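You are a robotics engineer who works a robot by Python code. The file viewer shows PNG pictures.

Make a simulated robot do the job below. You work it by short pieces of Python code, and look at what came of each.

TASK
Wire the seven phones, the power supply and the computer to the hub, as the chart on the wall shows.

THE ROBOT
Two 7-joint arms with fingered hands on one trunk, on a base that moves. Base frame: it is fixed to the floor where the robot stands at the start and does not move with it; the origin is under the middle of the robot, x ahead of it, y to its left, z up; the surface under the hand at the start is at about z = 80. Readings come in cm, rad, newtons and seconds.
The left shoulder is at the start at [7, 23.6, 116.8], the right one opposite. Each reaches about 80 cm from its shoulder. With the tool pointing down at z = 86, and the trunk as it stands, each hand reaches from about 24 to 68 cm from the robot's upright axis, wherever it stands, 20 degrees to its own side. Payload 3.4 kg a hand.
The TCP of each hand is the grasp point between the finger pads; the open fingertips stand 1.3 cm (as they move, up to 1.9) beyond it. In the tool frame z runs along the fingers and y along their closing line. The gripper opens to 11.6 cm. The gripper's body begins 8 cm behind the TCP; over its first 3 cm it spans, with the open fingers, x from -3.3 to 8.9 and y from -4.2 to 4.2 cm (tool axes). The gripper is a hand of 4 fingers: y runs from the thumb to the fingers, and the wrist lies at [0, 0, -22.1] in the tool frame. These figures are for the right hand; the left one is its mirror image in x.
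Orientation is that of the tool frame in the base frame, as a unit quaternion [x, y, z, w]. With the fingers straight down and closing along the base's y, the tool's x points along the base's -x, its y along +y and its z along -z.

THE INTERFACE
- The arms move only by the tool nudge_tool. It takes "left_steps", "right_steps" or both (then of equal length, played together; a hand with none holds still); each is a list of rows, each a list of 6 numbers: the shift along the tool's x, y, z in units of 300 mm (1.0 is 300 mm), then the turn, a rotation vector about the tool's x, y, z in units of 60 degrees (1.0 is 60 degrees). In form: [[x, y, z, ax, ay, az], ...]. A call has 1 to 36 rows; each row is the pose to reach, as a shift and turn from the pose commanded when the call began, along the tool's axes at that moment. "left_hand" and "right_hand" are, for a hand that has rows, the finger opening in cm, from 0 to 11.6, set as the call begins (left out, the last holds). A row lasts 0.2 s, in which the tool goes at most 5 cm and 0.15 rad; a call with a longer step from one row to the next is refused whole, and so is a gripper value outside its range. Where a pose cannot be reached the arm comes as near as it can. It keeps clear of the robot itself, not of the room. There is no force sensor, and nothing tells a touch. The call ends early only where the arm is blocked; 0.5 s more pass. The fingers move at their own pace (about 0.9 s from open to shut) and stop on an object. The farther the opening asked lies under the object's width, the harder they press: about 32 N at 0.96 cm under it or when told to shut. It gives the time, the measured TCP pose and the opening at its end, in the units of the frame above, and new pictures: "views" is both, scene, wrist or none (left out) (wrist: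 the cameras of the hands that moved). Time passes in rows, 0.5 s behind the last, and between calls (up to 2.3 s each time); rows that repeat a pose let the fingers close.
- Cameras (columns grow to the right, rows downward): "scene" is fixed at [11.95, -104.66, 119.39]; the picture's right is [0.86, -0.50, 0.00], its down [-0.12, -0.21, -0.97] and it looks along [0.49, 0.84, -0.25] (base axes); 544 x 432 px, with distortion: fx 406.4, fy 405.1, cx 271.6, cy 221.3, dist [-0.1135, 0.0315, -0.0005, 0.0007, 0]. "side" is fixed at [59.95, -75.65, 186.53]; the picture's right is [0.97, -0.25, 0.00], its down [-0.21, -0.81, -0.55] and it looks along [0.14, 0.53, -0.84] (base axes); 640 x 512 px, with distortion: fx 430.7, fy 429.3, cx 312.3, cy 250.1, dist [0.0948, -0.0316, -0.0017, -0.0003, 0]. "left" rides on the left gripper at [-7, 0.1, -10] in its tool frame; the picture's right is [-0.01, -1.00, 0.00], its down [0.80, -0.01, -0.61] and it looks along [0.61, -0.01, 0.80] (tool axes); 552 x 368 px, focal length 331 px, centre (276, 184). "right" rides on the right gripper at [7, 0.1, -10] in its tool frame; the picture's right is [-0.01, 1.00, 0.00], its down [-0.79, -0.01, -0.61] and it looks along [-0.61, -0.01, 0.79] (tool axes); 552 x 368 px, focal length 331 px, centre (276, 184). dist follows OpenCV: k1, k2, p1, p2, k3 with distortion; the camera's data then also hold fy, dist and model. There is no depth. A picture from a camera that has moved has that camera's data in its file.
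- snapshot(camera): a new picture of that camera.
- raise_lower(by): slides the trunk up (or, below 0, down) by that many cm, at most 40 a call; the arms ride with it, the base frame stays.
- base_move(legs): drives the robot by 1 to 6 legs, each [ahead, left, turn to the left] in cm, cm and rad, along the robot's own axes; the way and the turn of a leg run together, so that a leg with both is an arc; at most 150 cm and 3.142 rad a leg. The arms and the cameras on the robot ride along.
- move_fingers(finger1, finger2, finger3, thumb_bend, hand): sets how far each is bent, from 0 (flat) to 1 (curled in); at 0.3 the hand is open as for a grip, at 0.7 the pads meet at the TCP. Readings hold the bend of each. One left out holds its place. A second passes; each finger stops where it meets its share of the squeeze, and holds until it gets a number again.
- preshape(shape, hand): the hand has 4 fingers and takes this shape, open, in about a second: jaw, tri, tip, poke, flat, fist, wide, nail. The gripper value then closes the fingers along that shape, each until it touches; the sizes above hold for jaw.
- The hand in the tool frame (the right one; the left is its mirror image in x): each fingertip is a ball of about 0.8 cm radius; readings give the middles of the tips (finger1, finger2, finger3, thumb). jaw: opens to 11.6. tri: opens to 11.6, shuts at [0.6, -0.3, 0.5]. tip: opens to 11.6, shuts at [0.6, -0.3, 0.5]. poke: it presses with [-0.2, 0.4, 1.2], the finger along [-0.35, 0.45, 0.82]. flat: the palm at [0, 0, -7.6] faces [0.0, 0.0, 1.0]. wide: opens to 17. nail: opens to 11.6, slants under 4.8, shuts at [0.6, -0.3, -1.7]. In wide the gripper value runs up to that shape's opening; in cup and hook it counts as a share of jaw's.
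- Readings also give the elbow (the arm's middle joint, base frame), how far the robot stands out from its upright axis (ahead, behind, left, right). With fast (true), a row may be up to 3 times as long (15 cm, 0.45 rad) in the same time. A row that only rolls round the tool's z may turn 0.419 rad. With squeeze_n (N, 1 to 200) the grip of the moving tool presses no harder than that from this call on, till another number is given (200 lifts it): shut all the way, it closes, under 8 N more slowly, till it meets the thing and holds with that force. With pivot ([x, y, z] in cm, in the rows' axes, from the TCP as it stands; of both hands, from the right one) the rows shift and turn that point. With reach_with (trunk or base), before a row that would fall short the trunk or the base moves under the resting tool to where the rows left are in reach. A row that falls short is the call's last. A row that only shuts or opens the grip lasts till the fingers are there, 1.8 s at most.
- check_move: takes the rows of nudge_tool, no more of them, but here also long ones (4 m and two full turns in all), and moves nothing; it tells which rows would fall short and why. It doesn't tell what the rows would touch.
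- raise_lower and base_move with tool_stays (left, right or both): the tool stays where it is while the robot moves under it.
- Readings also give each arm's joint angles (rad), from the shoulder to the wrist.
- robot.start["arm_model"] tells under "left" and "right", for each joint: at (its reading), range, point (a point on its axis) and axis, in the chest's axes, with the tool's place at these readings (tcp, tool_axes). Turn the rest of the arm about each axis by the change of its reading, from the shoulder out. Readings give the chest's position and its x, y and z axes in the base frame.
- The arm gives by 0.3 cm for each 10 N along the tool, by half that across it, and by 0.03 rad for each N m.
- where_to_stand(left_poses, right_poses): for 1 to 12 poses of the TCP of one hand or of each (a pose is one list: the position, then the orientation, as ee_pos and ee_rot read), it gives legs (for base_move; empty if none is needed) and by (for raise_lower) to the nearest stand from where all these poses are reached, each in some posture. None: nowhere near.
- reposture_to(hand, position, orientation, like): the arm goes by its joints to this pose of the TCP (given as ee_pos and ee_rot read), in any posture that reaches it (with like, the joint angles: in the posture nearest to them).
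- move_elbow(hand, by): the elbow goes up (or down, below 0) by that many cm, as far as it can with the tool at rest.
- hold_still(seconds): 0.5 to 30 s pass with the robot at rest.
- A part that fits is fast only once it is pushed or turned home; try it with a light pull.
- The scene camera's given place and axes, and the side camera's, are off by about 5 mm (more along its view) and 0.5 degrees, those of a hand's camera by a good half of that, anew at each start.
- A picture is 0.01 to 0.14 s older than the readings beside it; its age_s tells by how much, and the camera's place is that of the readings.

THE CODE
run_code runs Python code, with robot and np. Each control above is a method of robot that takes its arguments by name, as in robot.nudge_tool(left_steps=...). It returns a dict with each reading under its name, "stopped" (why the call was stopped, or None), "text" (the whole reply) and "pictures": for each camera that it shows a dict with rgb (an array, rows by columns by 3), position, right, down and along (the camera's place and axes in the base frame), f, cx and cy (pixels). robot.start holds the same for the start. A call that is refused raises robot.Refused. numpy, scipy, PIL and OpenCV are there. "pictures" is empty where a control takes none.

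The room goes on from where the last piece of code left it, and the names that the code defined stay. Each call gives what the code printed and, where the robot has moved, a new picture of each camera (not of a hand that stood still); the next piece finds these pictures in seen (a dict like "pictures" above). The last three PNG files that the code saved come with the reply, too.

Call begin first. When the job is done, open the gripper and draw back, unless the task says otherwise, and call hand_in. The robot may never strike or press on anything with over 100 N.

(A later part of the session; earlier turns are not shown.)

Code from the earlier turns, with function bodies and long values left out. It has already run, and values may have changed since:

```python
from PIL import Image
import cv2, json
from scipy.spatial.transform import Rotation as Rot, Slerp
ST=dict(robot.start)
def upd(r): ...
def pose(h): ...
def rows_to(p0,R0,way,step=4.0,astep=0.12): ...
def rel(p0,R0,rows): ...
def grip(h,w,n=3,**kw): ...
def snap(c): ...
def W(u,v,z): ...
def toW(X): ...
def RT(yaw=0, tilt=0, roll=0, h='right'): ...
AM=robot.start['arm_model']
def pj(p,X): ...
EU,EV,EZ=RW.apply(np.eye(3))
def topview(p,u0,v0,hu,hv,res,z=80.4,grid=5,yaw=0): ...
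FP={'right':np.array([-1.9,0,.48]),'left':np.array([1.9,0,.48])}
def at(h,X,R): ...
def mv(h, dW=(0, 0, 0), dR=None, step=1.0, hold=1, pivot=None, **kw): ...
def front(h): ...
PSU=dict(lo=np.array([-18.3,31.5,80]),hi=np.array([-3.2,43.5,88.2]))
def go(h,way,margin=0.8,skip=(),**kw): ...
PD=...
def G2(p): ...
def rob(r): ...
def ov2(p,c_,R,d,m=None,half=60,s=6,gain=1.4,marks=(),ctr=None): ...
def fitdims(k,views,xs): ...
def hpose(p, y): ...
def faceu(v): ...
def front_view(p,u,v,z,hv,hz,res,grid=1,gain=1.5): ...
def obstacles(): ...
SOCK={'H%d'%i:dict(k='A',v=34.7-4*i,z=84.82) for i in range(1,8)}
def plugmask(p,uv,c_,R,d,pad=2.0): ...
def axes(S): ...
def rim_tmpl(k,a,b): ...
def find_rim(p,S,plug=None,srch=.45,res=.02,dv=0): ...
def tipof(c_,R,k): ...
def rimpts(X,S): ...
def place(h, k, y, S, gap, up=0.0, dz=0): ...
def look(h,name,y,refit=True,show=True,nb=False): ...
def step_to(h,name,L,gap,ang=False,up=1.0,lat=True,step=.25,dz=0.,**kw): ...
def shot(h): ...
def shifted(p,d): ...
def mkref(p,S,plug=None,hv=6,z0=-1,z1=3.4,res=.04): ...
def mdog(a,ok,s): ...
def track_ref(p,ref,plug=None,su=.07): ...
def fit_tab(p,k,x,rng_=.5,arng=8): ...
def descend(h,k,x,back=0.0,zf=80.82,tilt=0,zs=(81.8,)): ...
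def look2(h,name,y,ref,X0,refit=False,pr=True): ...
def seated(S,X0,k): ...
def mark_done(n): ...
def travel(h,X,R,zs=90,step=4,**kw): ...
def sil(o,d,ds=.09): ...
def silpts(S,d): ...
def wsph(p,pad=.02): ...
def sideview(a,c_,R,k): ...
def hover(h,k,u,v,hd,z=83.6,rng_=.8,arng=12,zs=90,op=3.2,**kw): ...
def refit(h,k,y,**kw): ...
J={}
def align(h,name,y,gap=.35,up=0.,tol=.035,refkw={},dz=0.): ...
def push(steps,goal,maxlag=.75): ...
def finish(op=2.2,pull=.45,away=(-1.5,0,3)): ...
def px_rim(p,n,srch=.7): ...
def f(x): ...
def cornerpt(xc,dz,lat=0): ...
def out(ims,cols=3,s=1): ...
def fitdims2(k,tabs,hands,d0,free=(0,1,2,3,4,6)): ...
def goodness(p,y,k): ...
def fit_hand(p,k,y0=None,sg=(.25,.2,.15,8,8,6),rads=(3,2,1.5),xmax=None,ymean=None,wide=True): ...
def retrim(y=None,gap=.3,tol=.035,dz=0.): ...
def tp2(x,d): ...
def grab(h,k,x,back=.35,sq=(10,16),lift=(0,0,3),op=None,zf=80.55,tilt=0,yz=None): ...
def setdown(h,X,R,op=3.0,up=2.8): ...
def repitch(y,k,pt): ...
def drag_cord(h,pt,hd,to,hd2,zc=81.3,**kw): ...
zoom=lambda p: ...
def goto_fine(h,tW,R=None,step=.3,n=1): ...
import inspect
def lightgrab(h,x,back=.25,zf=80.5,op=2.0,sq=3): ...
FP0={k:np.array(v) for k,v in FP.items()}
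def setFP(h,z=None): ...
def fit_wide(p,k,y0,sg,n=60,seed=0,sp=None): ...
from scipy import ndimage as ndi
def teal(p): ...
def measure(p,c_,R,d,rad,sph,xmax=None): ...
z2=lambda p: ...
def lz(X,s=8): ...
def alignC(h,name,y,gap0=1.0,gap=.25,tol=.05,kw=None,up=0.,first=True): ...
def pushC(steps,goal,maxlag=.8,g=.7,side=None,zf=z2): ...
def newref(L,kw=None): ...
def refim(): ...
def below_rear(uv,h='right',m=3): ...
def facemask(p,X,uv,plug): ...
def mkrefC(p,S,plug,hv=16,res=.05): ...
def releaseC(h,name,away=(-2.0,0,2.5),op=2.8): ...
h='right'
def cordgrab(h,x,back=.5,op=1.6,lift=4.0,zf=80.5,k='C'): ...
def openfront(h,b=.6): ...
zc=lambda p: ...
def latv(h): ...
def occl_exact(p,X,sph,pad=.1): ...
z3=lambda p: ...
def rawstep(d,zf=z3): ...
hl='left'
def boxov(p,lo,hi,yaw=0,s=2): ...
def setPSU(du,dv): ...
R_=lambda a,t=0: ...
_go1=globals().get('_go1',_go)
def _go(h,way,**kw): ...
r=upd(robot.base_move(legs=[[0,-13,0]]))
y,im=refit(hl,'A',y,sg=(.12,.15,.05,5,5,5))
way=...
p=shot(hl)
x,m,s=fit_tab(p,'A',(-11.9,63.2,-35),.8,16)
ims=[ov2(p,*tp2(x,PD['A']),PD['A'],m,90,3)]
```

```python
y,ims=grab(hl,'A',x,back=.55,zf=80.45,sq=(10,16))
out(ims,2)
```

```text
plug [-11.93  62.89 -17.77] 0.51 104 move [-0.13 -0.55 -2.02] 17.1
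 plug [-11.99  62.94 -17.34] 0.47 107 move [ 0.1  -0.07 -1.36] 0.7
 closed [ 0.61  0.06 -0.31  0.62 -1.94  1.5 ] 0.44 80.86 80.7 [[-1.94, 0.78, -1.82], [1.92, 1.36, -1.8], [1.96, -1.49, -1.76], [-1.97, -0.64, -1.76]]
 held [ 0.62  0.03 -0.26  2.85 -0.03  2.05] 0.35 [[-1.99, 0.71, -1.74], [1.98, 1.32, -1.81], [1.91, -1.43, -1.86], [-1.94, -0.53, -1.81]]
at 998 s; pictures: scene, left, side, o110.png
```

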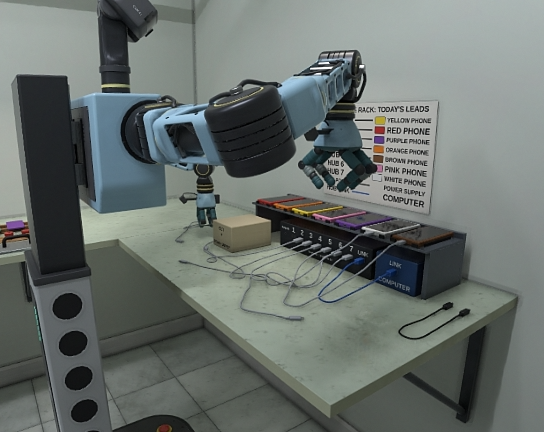

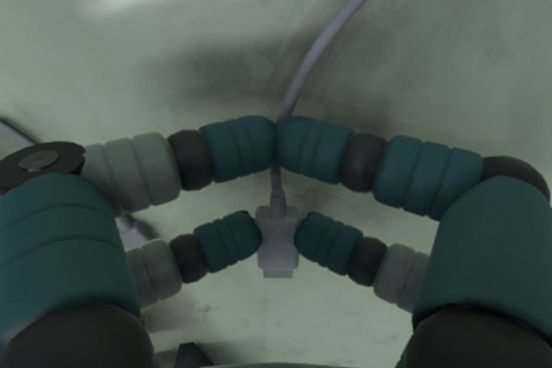

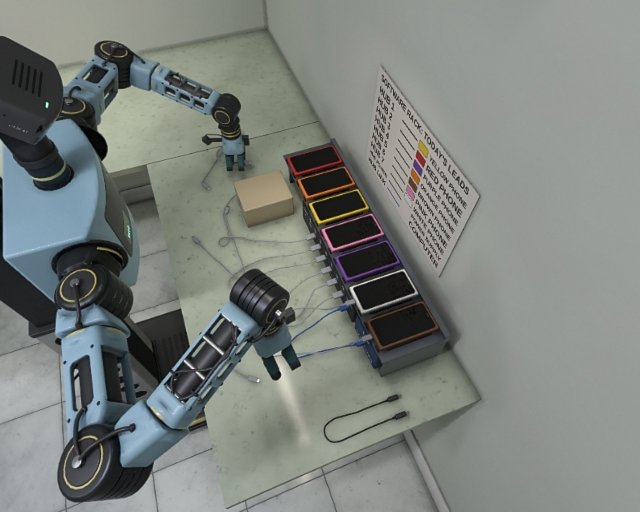

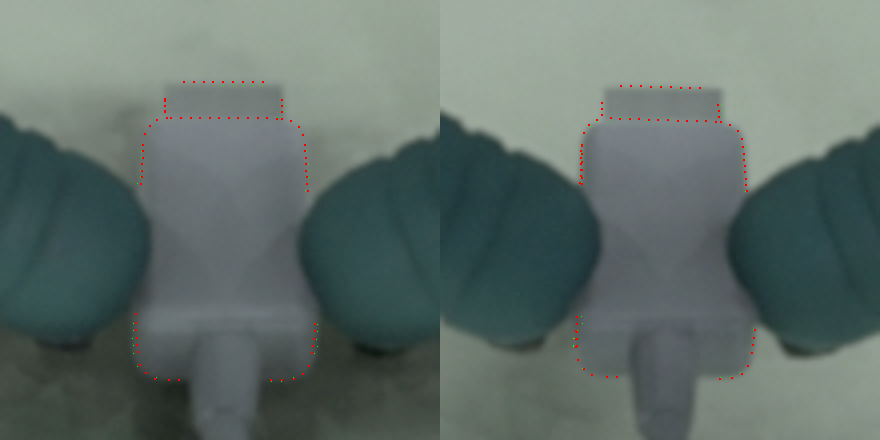

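```python
go(hl,[at(hl,W(-13,63,92),R_(-25)),at(hl,W(-20,47,93),R_(-45)),at(hl,W(-24,37,91),R_(-45)),at(hl,W(-20,31,87.5),R_(-25)),at(hl,W(-12,30.7,86),R_(0))],step=2.5,hold=1,quiet=True,margin=.5)
y,im=refit(hl,'A',y,sg=(.12,.15,.05,3,5,5));ims=[im]
ims+=align(hl,'H1',y,up=1.5,tol=.05)
print(ST['left_joint angles'])
out(ims,3)
```

```text
fit [ 0.61  0.04 -0.24  2.56  1.07  1.06] rms 0.41 80
H1 tip-socket [-1.331 -0.2   -0.099] ang [-0.1 -1.5  0.2] rim [0.85 1.  ] [ 0.153 -0.026] y [ 0.61  0.04 -0.24  2.56  1.07  1.06]
H1 off [-0.92  0.02  0.1 ] ang [-0.1 -1.5  0. ] trk 0.97 [ 0.    0.17 -0.01] y 
H1 off [-0.41  0.08 -0.02] ang [-0.1 -1.5 -0.1] trk 0.96 [ 0.02  0.02 -0.17] y 
H1 off [-0.45 -0.01 -0.07] ang [-0.1 -1.5  0.1] trk 0.95 [ 0.04 -0.03  0.01] y 
H1 off [-0.27  0.05  0.03] ang [-0.1 -1.4  0.1] trk 0.96 [ 0.15  0.12 -0.04] y 
[1.29, 0.234, -1.546, 1.3, 1.297, -1.395, -0.506]
at 1020 s; pictures: scene, left, side, o111.png
```

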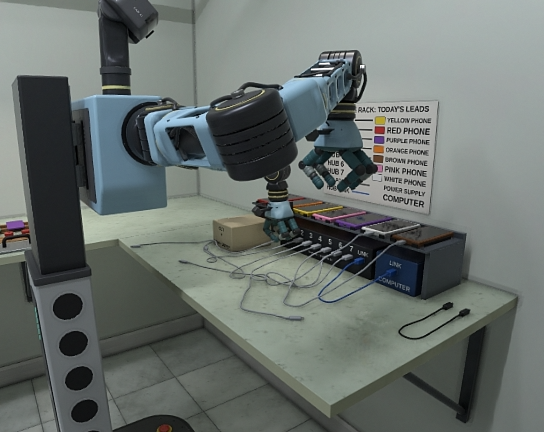

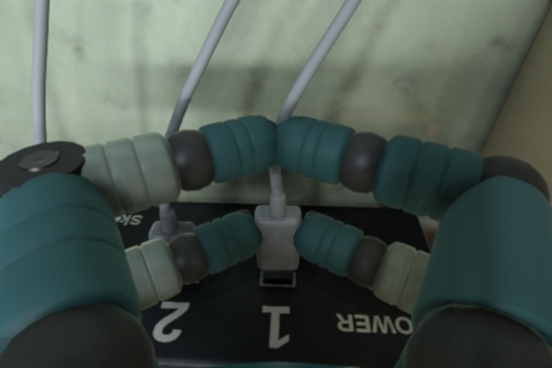

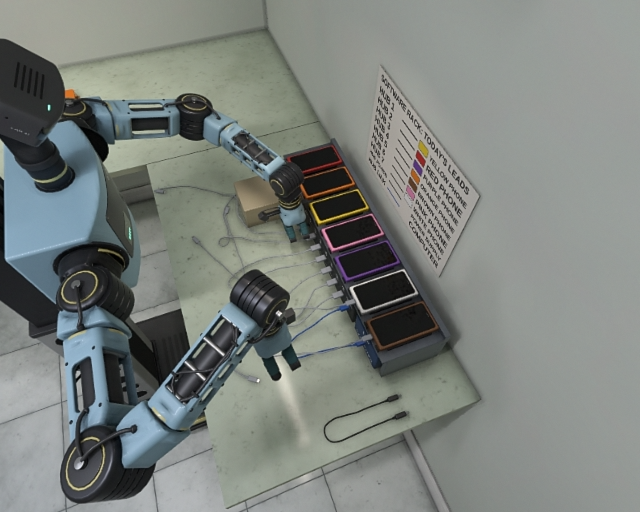

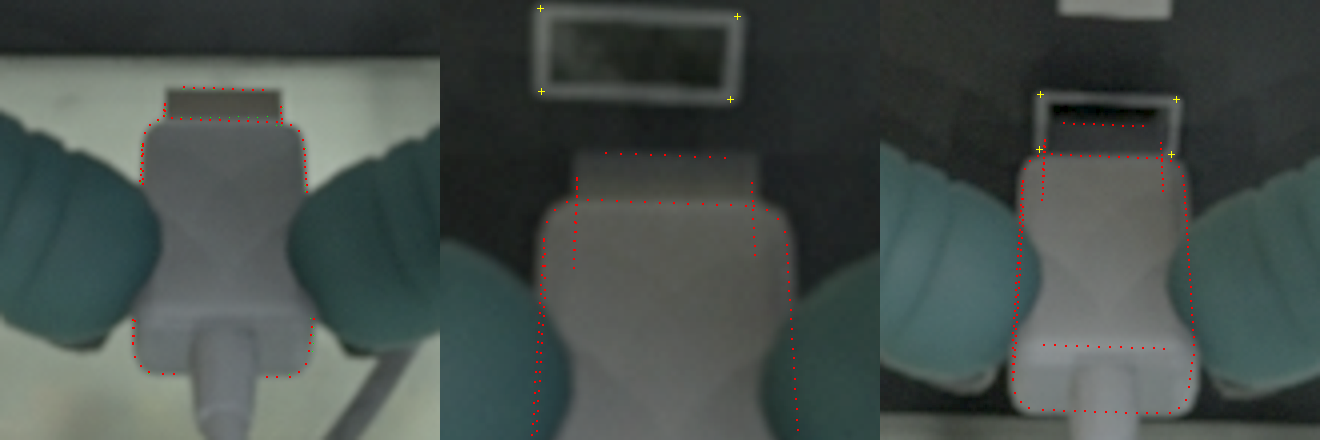

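```python
J['pushing']=False
ims=push([.3,.3,.3,.25,.25,.2],goal=.9,maxlag=.6)
out(ims,6)
```

```text
H1 off [-0.   -0.    0.03] ang [-0.1 -1.4  0. ] trk 0.96 [ 0.04 -0.01 -0.18] y 
H1 off [ 0.22 -0.09  0.22] ang [-0.  -1.5 -0.3] trk 0.97 [-0.01 -0.04 -0.1 ] y 
H1 off [ 0.44 -0.06  0.17] ang [-0.1 -1.5 -0.5] trk 0.97 [-0.03  0.1  -0.08] y 
H1 off [ 0.6  -0.11  0.19] ang [-0.1 -1.7 -0.3] trk 0.96 [ 0.09  0.05 -0.18] y 
H1 off [ 0.95 -0.07  0.14] ang [ 0.  -1.8 -0.3] trk 0.96 [0.07 0.09 0.03] y 
 lag 0.18 [[-1.92, 0.58, -1.77], [1.98, 1.32, -1.81], [1.91, -1.31, -1.93], [-1.94, -0.53, -1.81]]
at 1027 s; pictures: scene, left, side, o112.png
```

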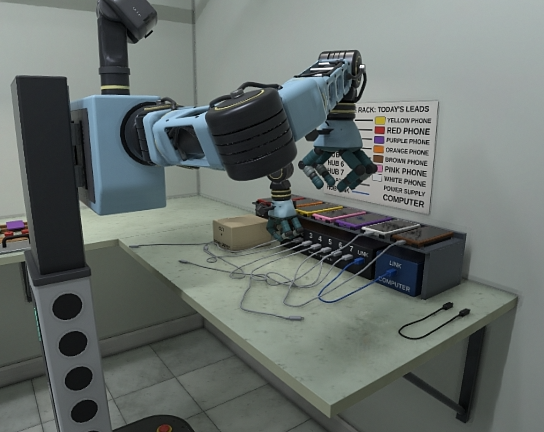

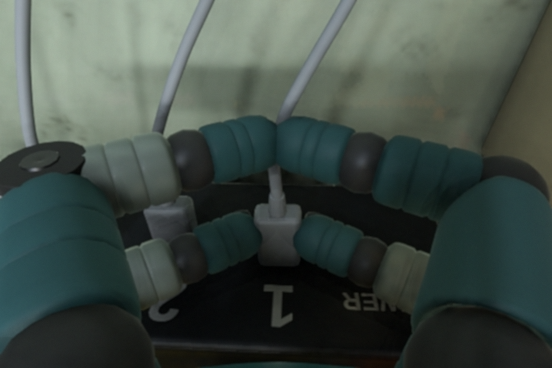

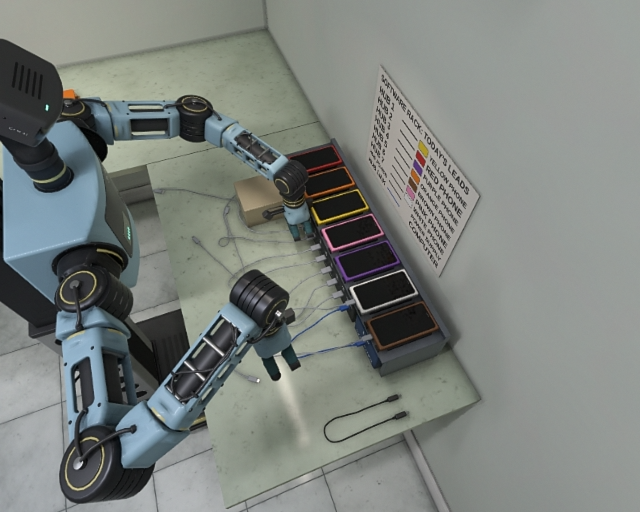

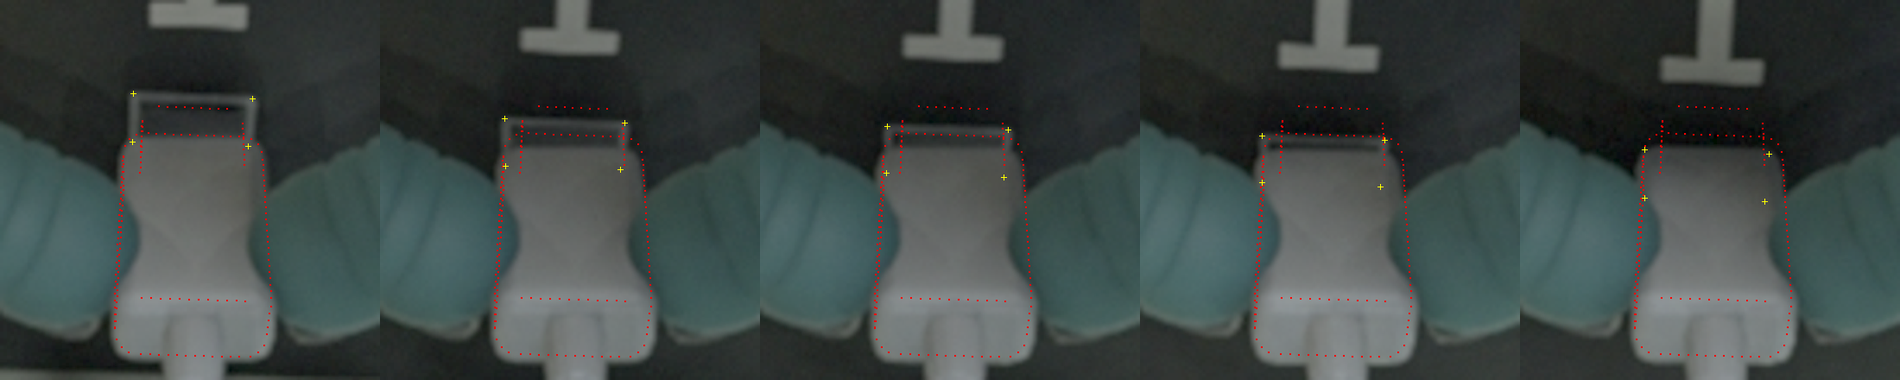

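```python
ims=push([.2],goal=1.2)+finish(op=2.1)
go(hl,[at(hl,W(-10,31,96),R_(0)),at(hl,W(-22,46,100),R_(-20,-5))],step=4,hold=2,quiet=True,hand=9)
a=shot(hl);s1=snap('side')
out(ims,2);Image.fromarray(topview(s1,-20,40,24,36,.055,z=80.2)).save('top.png');Image.fromarray(topview(a,-20,42,18,24,.04,z=80.3)).save('top2.png')
```

```text
H1 off [ 0.99 -0.06  0.14] ang [ 0.  -1.8 -0.4] trk 0.96 [0.07 0.08 0.03] y 
 lag 0.34 [[-1.92, 0.58, -1.77], [1.98, 1.32, -1.81], [1.91, -1.31, -1.93], [-1.94, -0.53, -1.81]]
at 1037 s; pictures: scene, left, side, o113.png, top.png, top2.png
```

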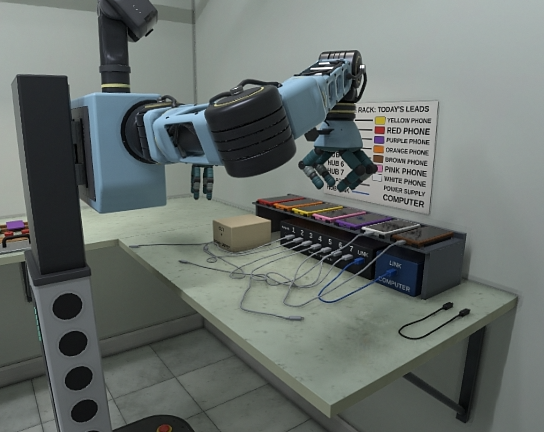

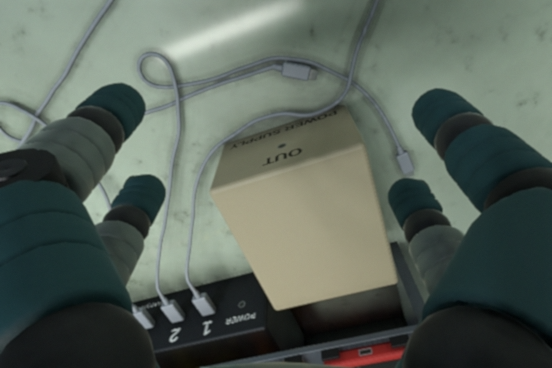

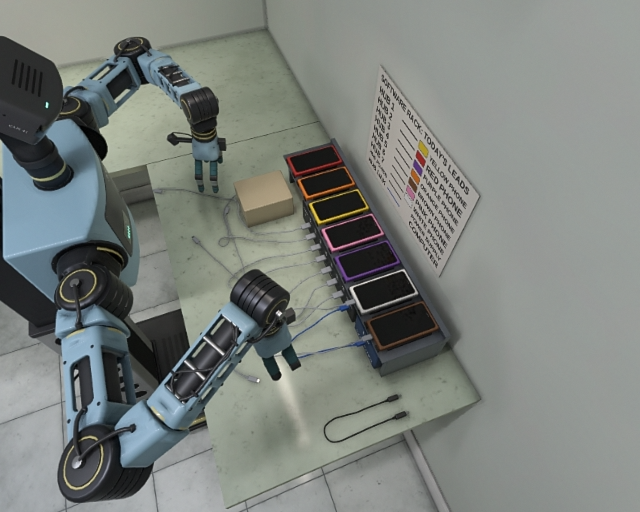

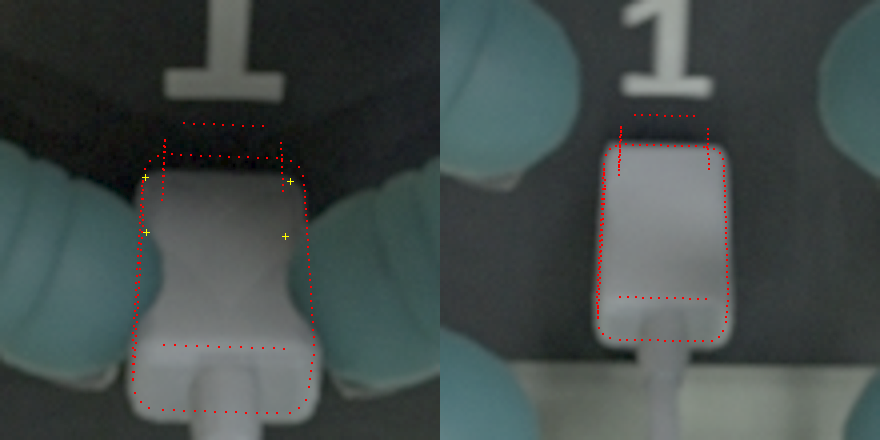

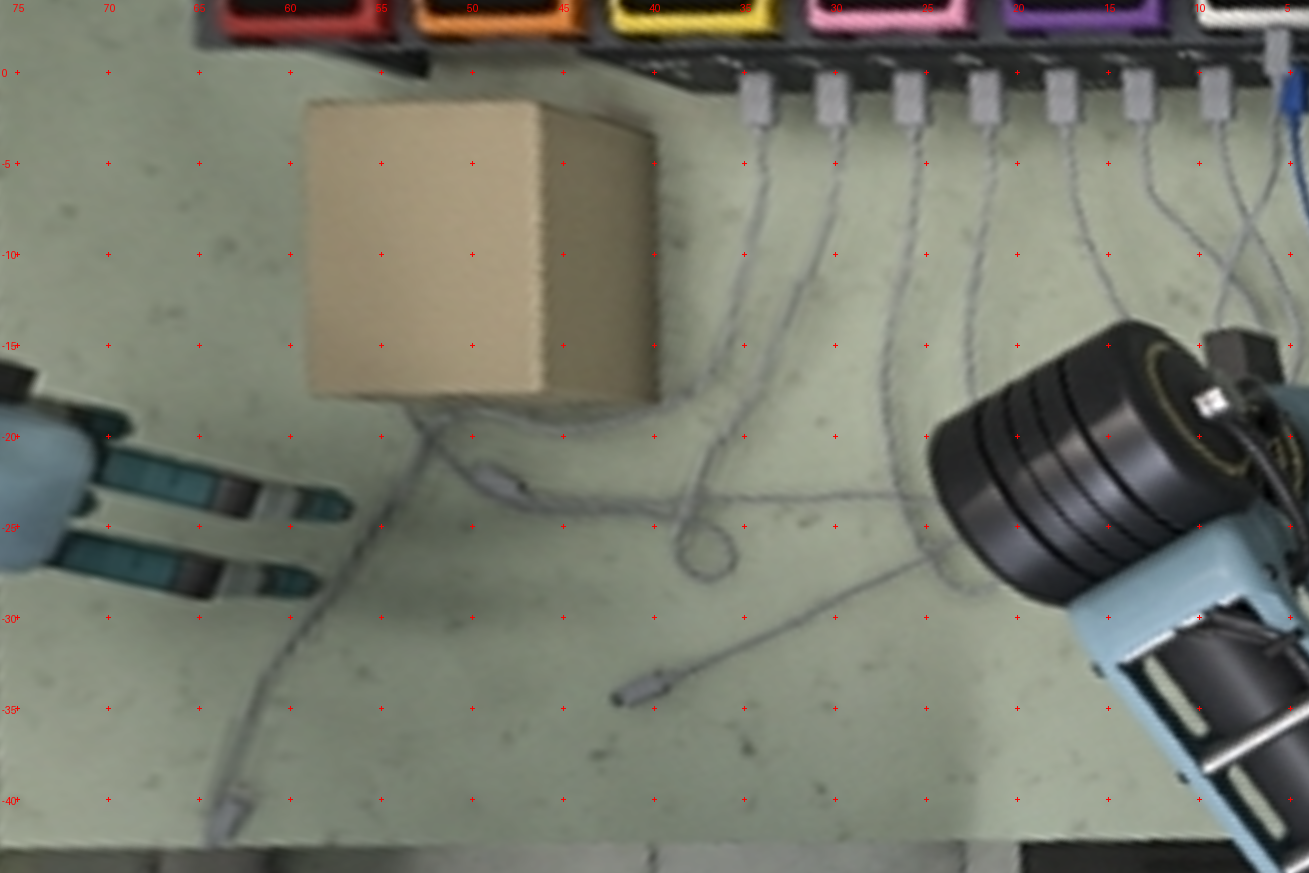

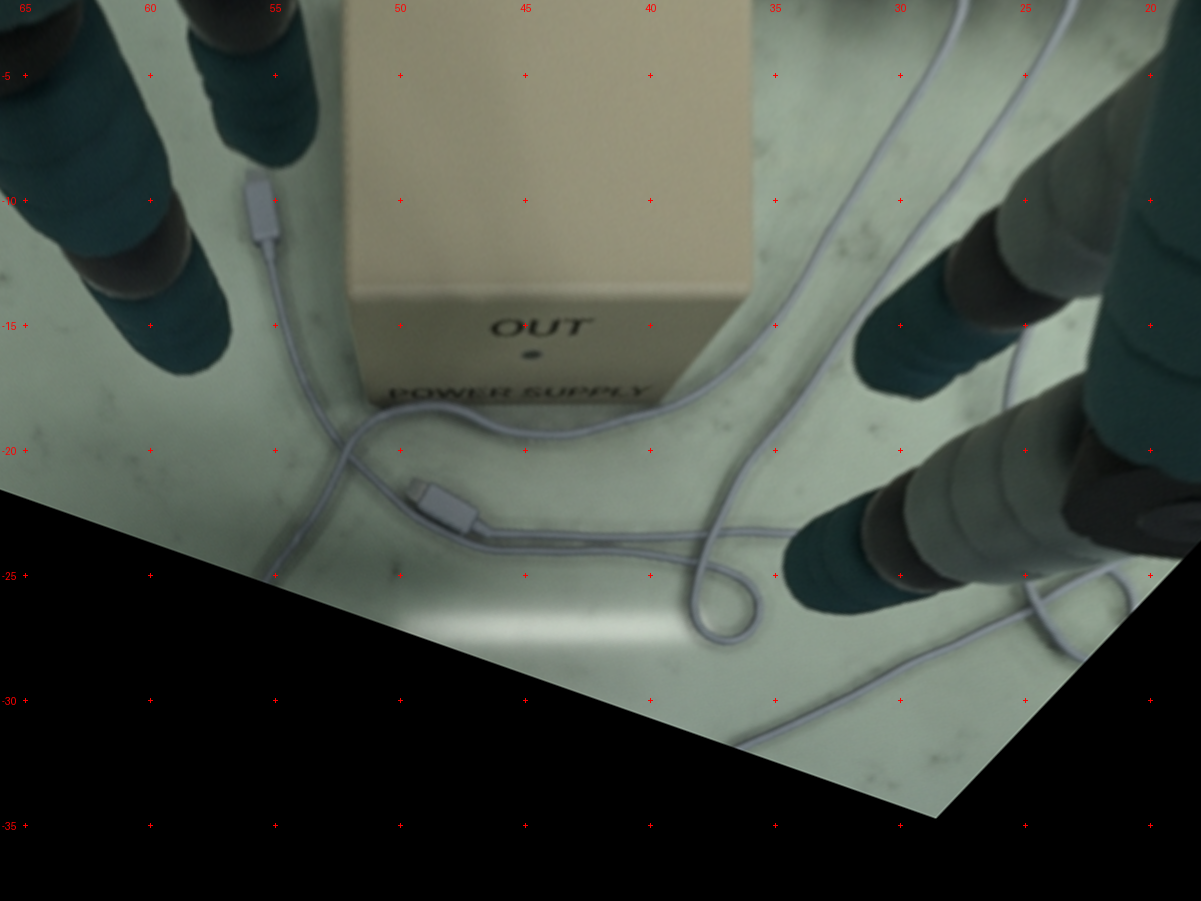

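```python
def slidePSU(du,dv,relief=.45,yaw=0,yaw0=0,down=86):
    c=(np.array(PSU['lo'])+PSU['hi'])/2
    if ST['left_shape']!='wide': upd(robot.preshape(shape='wide',hand=hl))
    grip(hl,15.5,3,squeeze_n=32)
    pc=W(c[0]-.65,c[1],down);R1=RT(yaw0,0,h=hl)
    go(hl,[(pc+9*EZ,R1)],step=4,hold=0,quiet=True)
    go(hl,[(pc,R1)],step=1.5,hold=1,quiet=True,skip=('psu',))
    grip(hl,10.5,5,squeeze_n=32);p0=toW(pose(hl)[0]);print(' grip',ST['left_gripper_width'],p0)
    mv(hl,(0,0,relief),step=.3,hold=0)
    r=mv(hl,(du,dv,0),Rot.from_euler('z',yaw-yaw0,degrees=True),step=.6,hold=1,pivot=(0,0,0));print(' slid',r['stopped'],toW(pose(hl)[0])-p0)
    mv(hl,(0,0,-relief),step=.3,hold=1);d=toW(pose(hl)[0])-p0;print(' rest',d)
    return d
def letgoPSU(d,op=15.5):
    grip(hl,op,4);mv(hl,(-1,0,9),step=2,hold=1)
    PSU['lo']=PSU['lo']+[d[0],d[1],0];PSU['hi']=PSU['hi']+[d[0],d[1],0]
d=slidePSU(0,3.5);letgoPSU(d)
a=shot(hl);print(PSU);out([boxov(a,PSU['lo'],PSU['hi'])],1)
```

```text
grip 13.56 [-10.98   45.444  86.29 ]
 slid None [0.117 3.406 0.18 ]
 rest [0.127 3.405 0.16 ]
{'lo': array([-18.023,  42.755,  80.   ]), 'hi': array([-3.023, 54.805, 88.5  ])}
at 1051 s; pictures: scene, left, side, o114.png
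```

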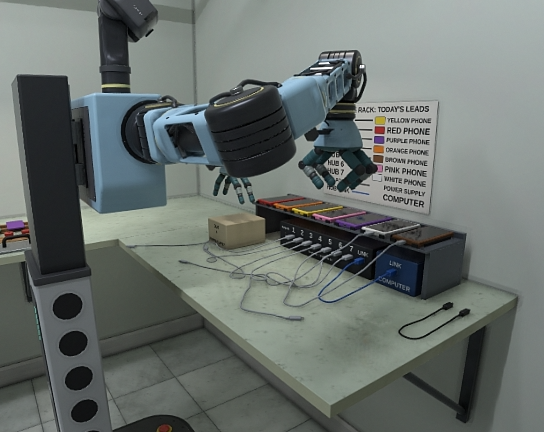

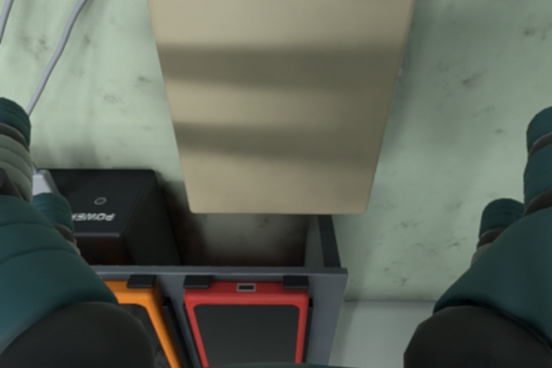

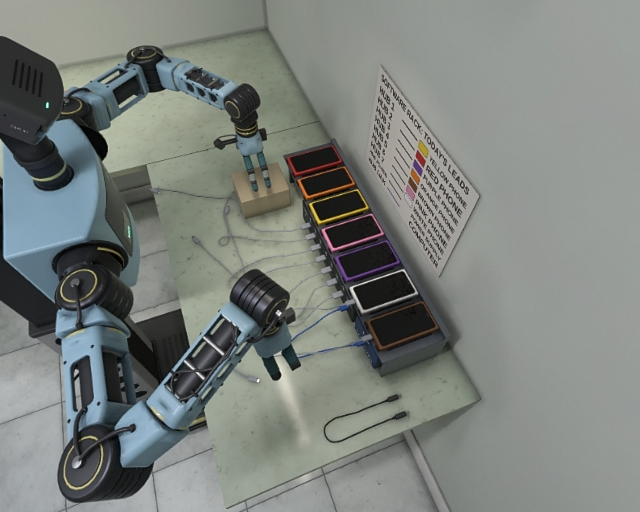

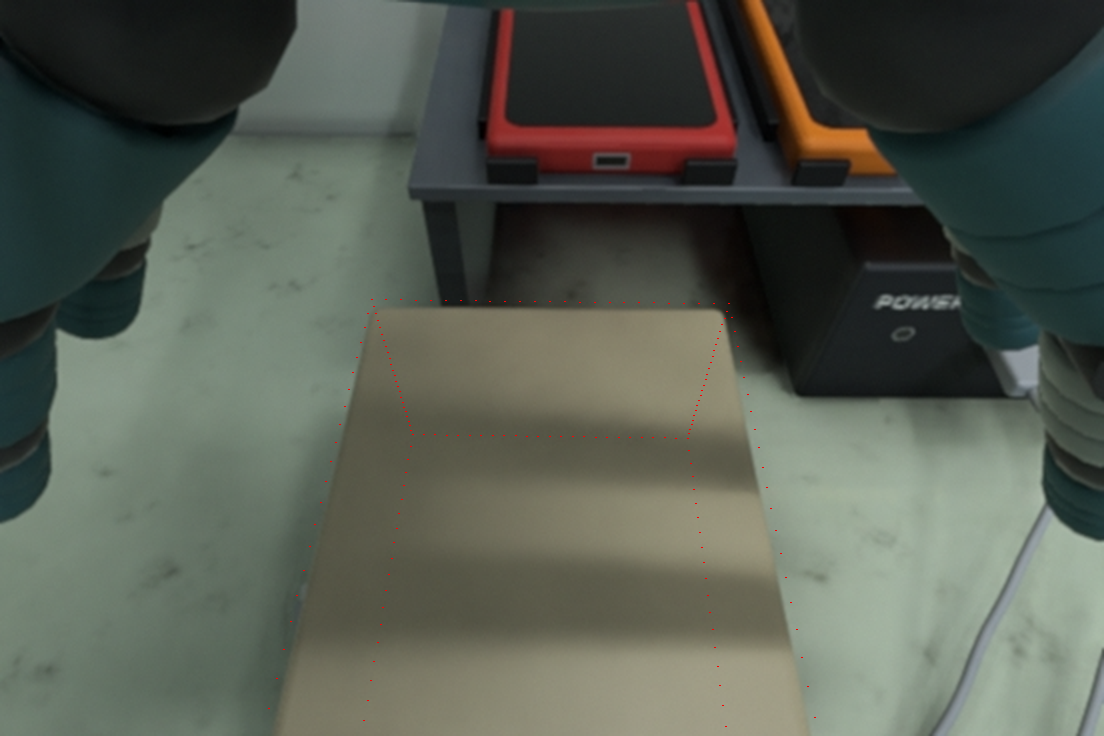

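```python
go(hl,[(W(-16,72,106),RT(0,5,h=hl))],step=4,quiet=True)
r=upd(robot.base_move(legs=[[-6,0,0]]));print(r['stopped'],toW(np.r_[ST['robot x, y, heading'][:2],0]),ST['robot x, y, heading'],front(h))
go(h,[at(h,W(-27,2,97),RT(-40,0))],step=4,hold=2,quiet=True,hand=9)
p=shot(h);print(ST['right_joint angles']);Image.fromarray(topview(p,-27,3,16,22,.04,z=80.3)).save('top.png')
```

```text
None [-63.059  29.645   0.   ] [16.64, -10.13, 0.106] [-28.267  -9.475 108.074]
[1.473, 1.379, -1.471, 2.353, 1.56, -1.587, 0.103]
at 1057 s; pictures: scene, right, left, side, top.png
```

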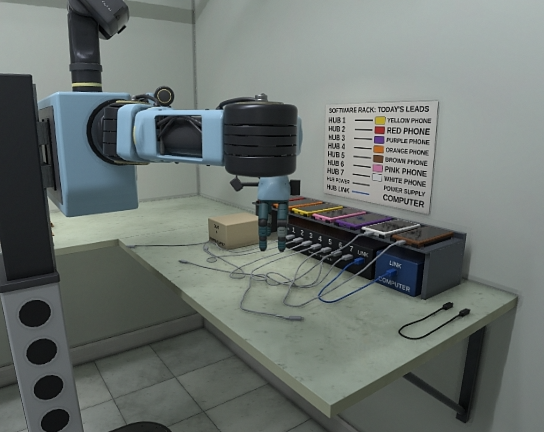

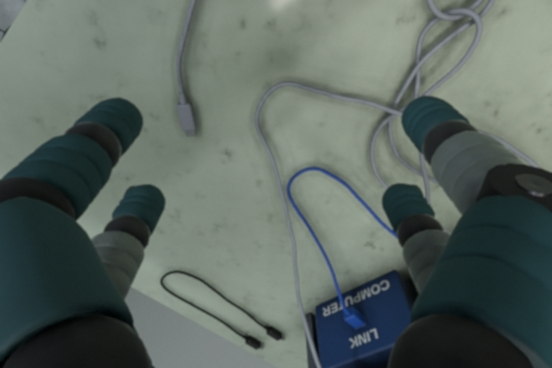

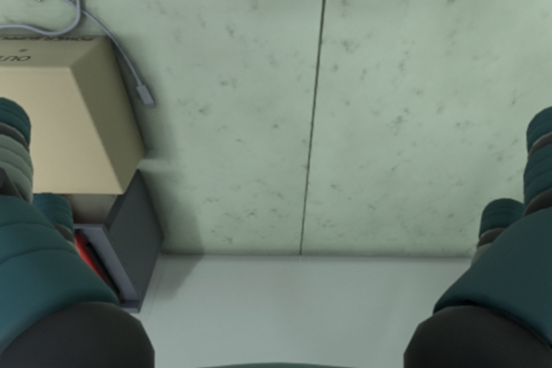

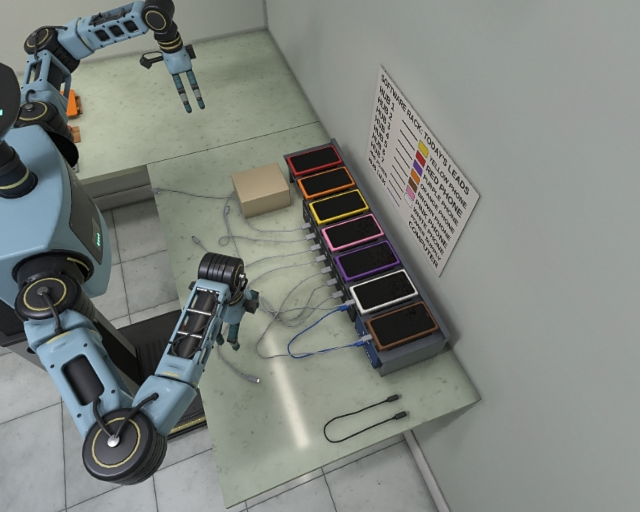

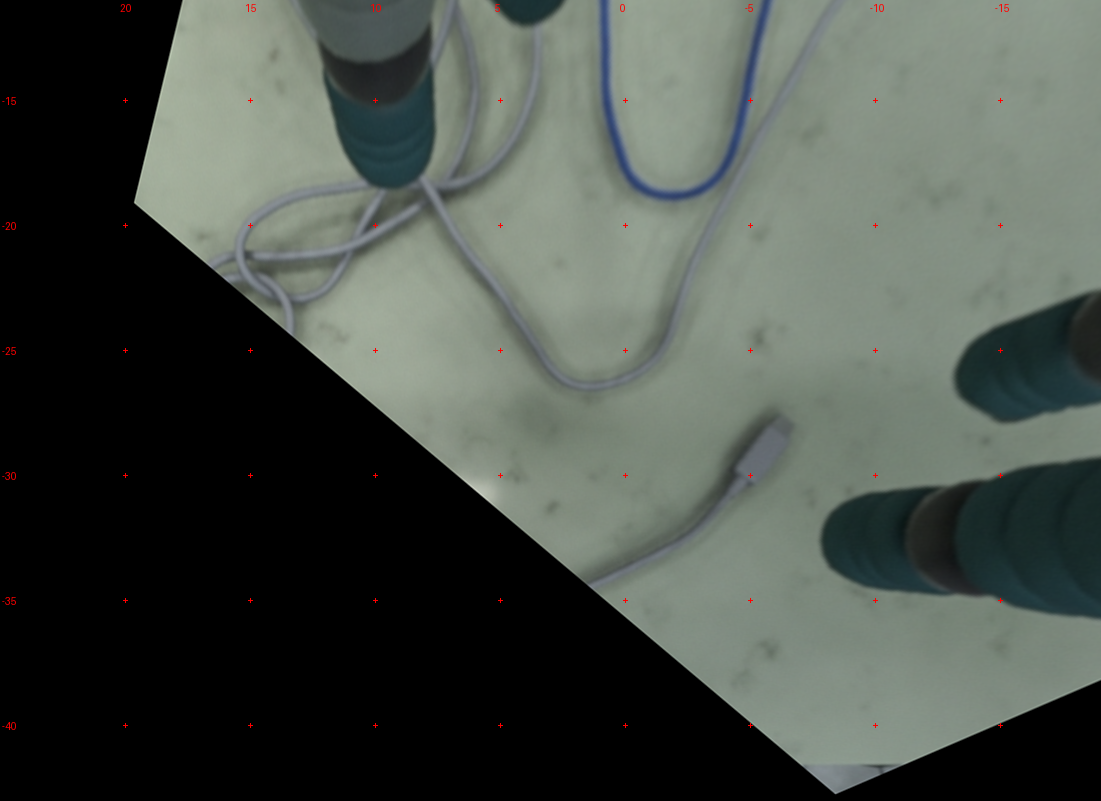

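```python
grip(h,2.4,2)
x,p,im=hover(h,'C',-29.3,-5.4,-35,zs=90,op=2.4)
print(ST['right_joint angles']);out([im,zoom(p)],2)
```

```text
hover [-29.07  -5.35 -38.31] 0.38 102
[1.171, 1.566, -1.681, 2.271, 1.222, -1.187, -0.176]
at 1060 s; pictures: scene, right, side, o115.png
```

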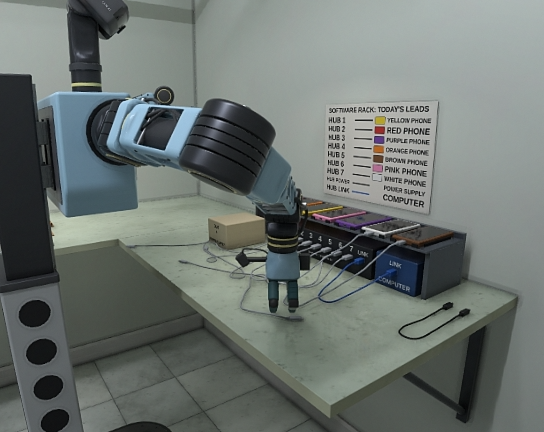

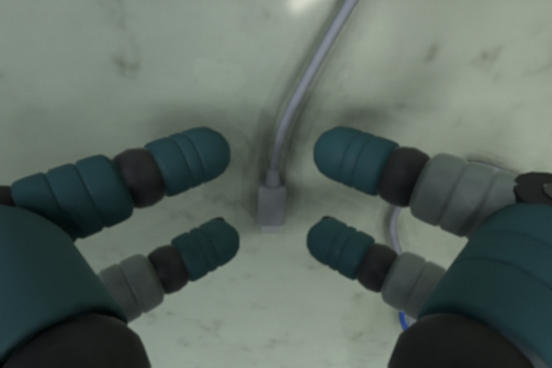

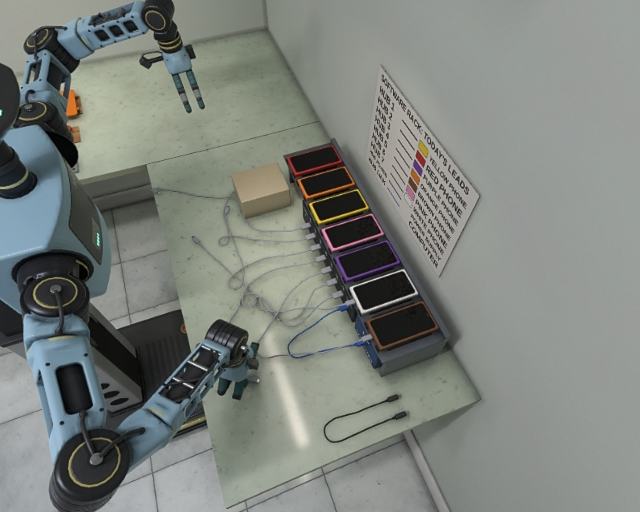

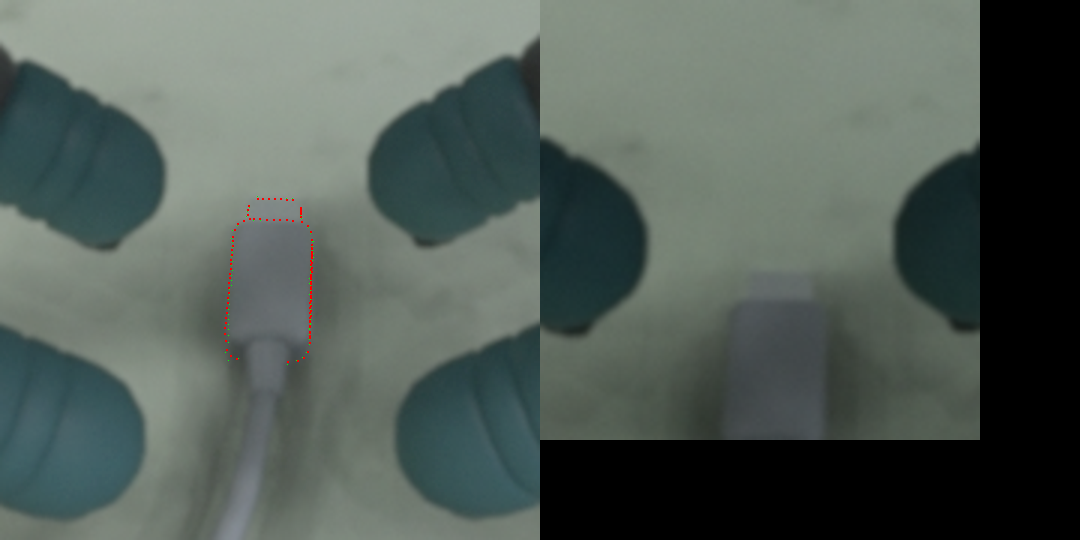

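```python
def plugblob(p):
    a=cv2.GaussianBlur(p['rgb'].astype(np.float32),(0,0),.8)+5
    g=np.log(a[...,1]/np.sqrt(a[...,0]*a[...,2]));m=(g<.0)&~teal(p)
    roi=np.zeros_like(m);roi[115:200,236:316]=True;m&=roi
    lab,n=ndi.label(ndi.binary_opening(m,np.ones((3,3))))
    if not n: return None
    m=lab==1+np.argmax(np.bincount(lab.ravel())[1:]);w=m.sum(1);rows=np.where(w>=17)[0]
    if not len(rows): return None
    ys,xs=np.where(m[rows[0]:rows[-1]+1]);return dict(top=rows[0],bot=rows[-1],cx=xs.mean(),cy=ys.mean()+rows[0],wmax=w.max())
def hangfit(h,p):
    b=plugblob(p);c=pj(p,p['tp']+p['tR'].apply(FP[h]))
    if b is None: print(' no blob');return None
    lat=-(b['cx']-c[0])/23.5;up=-(b['cy']-c[1])/23.5;print(' blob',{k:round(float(v),1) for k,v in b.items()},'lat %.2f up %.2f'%(lat,up));return lat,up
def nosedown(h,u,v,hd,tilt=-10):
    a=np.radians(hd);f=np.array([np.cos(a),np.sin(a)]);ims=[]
    for back,z,st in((0,83.2,1.5),(.35,82.0,.6),(.7,81.25,.4)):
        go(h,[at(h,W(u-back*f[0],v-back*f[1],z),RT(hd,tilt,h=h))],step=st,hold=1,quiet=True,skip=('table',))
        p=shot(h);ims.append(zc(p));r=hangfit(h,p)
    return ims,r
ims=cordgrab(h,x)
mv(h,(0,0,1.5),step=1,hold=0);openfront(h);p=shot(h);ims=ims[1:]+[zc(p)];hangfit(h,p)
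i2,r=nosedown(h,-28.5,-6,-45)
out(ims+i2,6)
```

```text
plug [-29.08  -5.36 -38.02] 0.25 101 move [ 0.16 -0.24 -1.25] 2.8
 plug [-29.2   -5.31 -38.24] 0.41 100 move [ 0.    0.16 -1.56] 0.5
[[1.96, 0.86, -1.8], [-1.88, 1.09, -1.78], [-1.87, -1.21, -1.88], [1.85, -0.54, -1.82]]
[[1.85, 0.77, -1.7], [-1.88, 1.09, -1.78], [-1.87, -1.21, -1.88], [1.93, -0.45, -1.69]]
[[1.85, 0.77, -1.7], [-1.84, 2.16, 0.39], [-1.87, -2.17, 0.47], [1.93, -0.45, -1.69]]
 no blob
 no blob
 no blob
 no blob
at 1074 s; pictures: scene, right, side, o116.png
```

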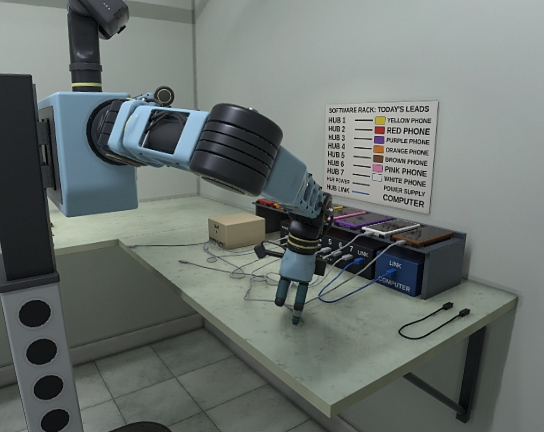

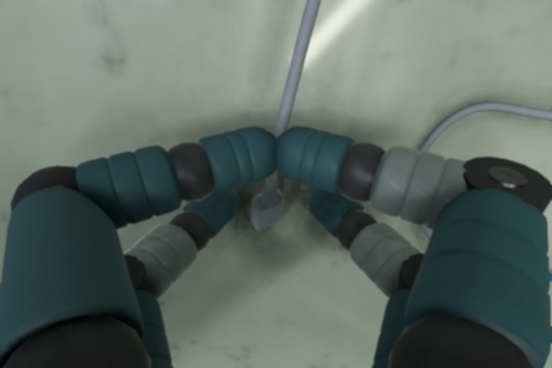

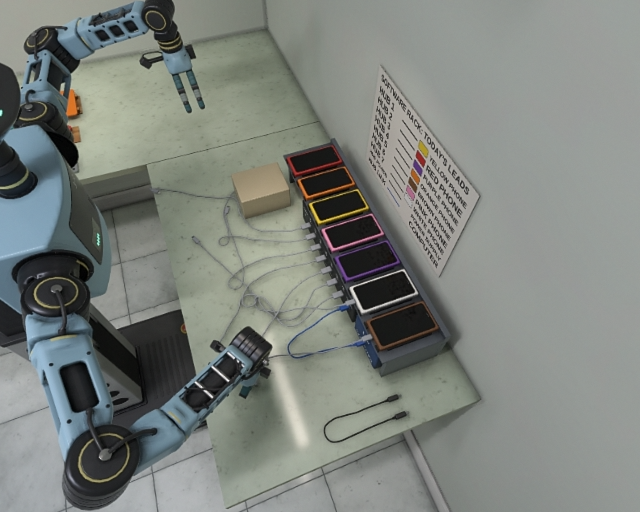

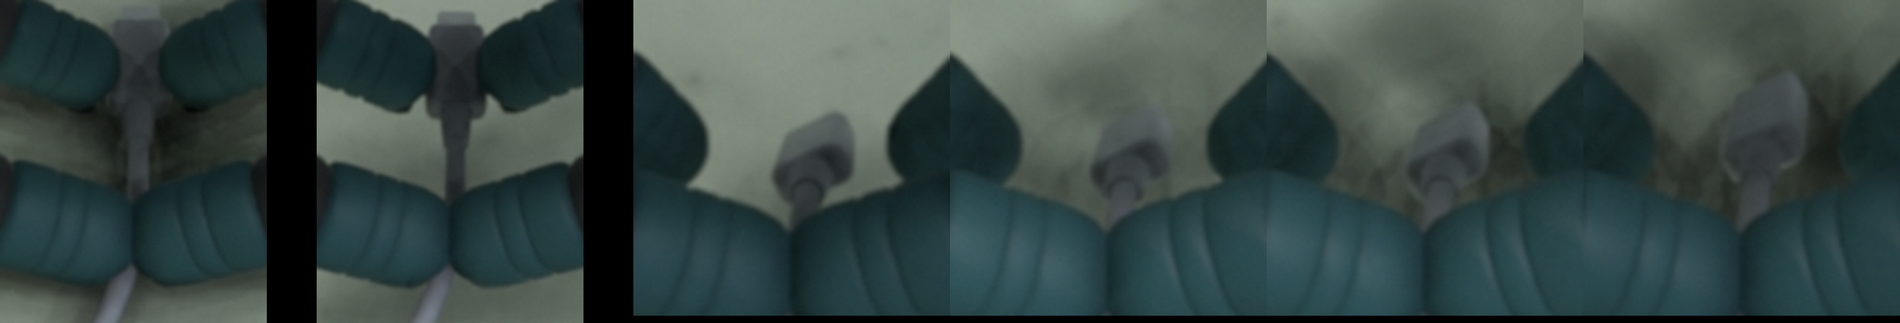

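```python
print(ST[h+'_bend']);ims=[zc(shot(h))]
a_=p['rgb'].astype(float);print(a_[160:166,283:289].mean((0,1)),a_[135:141,255:261].mean((0,1)),a_[165:171,255:259].mean((0,1)))
upd(robot.nudge_tool(right_steps=[[0]*6],squeeze_n=14))
for b in (.77,.79):
    upd(robot.move_fingers(hand=h,finger1=b));print(ST[h+'_fingertips'],ST[h+'_bend']);ims.append(zc(shot(h)))
out(ims,3)
```

```text
[0.75, 0.6, 0.6, 0.56]
[81.5   88.694 87.694] [131.278 143.806 130.083] [122.458 134.417 121.167]
[[1.93, 0.65, -1.01], [-1.84, 2.16, 0.39], [-1.87, -2.17, 0.47], [1.83, -0.43, -1.84]] [0.74, 0.6, 0.6, 0.57]
[[1.93, 0.28, -0.35], [-1.84, 2.16, 0.39], [-1.87, -2.17, 0.47], [1.86, -0.25, -1.89]] [0.74, 0.6, 0.6, 0.58]
at 1077 s; pictures: scene, side, o117.png
```

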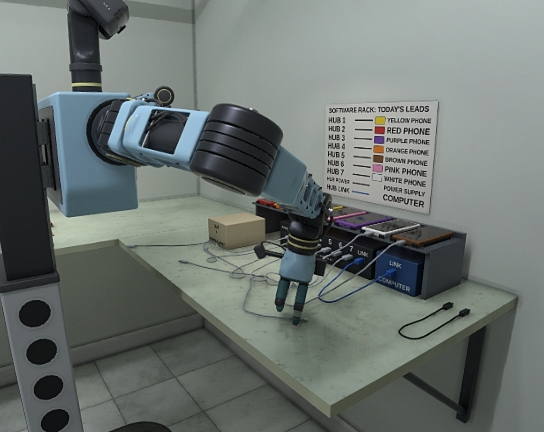

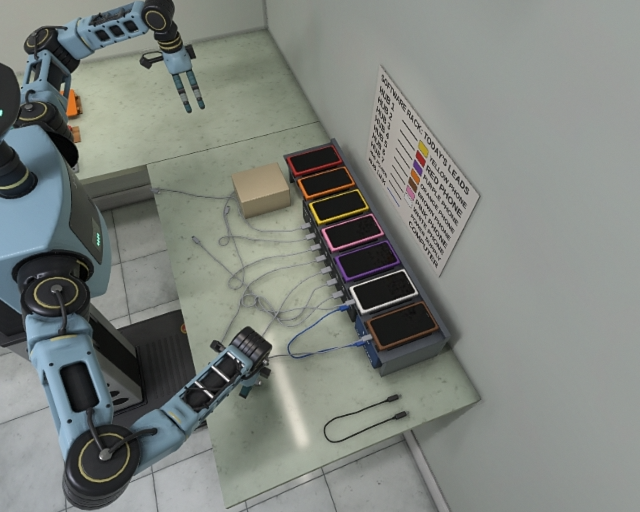

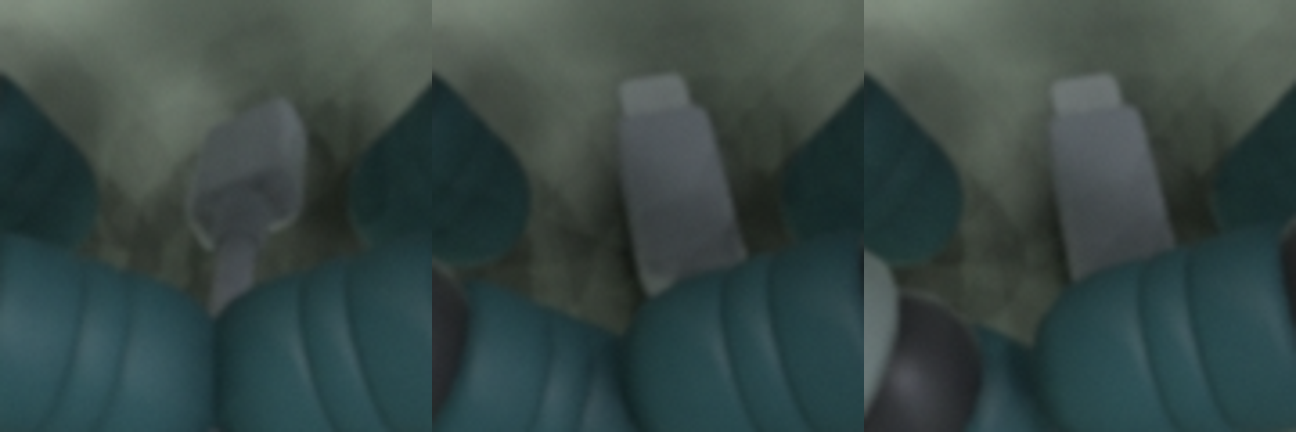

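```python
exec(inspect.getsource(plugblob).replace("g=np.log(a[...,1]/np.sqrt(a[...,0]*a[...,2]));m=(g<.0)","g=np.log(a[...,1]/a[...,2]);m=(g<.05)"))
mv(h,(0,0,1.2),step=.6,hold=0)
grip(h,2.4,4,squeeze_n=32);FP[h]=FP0[h].copy();print(ST[h+'_shape'],ST[h+'_fingertips'])
x,p,im=hover(h,'C',-28.7,-5.9,-38,zs=84,op=2.4,rng_=1.0)
out([im,topview(p,-30,-4,4,4,.016,z=80.25,grid=1)],2)
```

```text
nail [[1.88, 1.99, -1.81], [-1.83, 2.0, -1.8], [-1.86, -1.98, -1.79], [1.87, -1.9, -1.77]]
hover [-29.22  -5.89 -35.83] 0.42 73
at 1081 s; pictures: scene, right, side, o118.png
```

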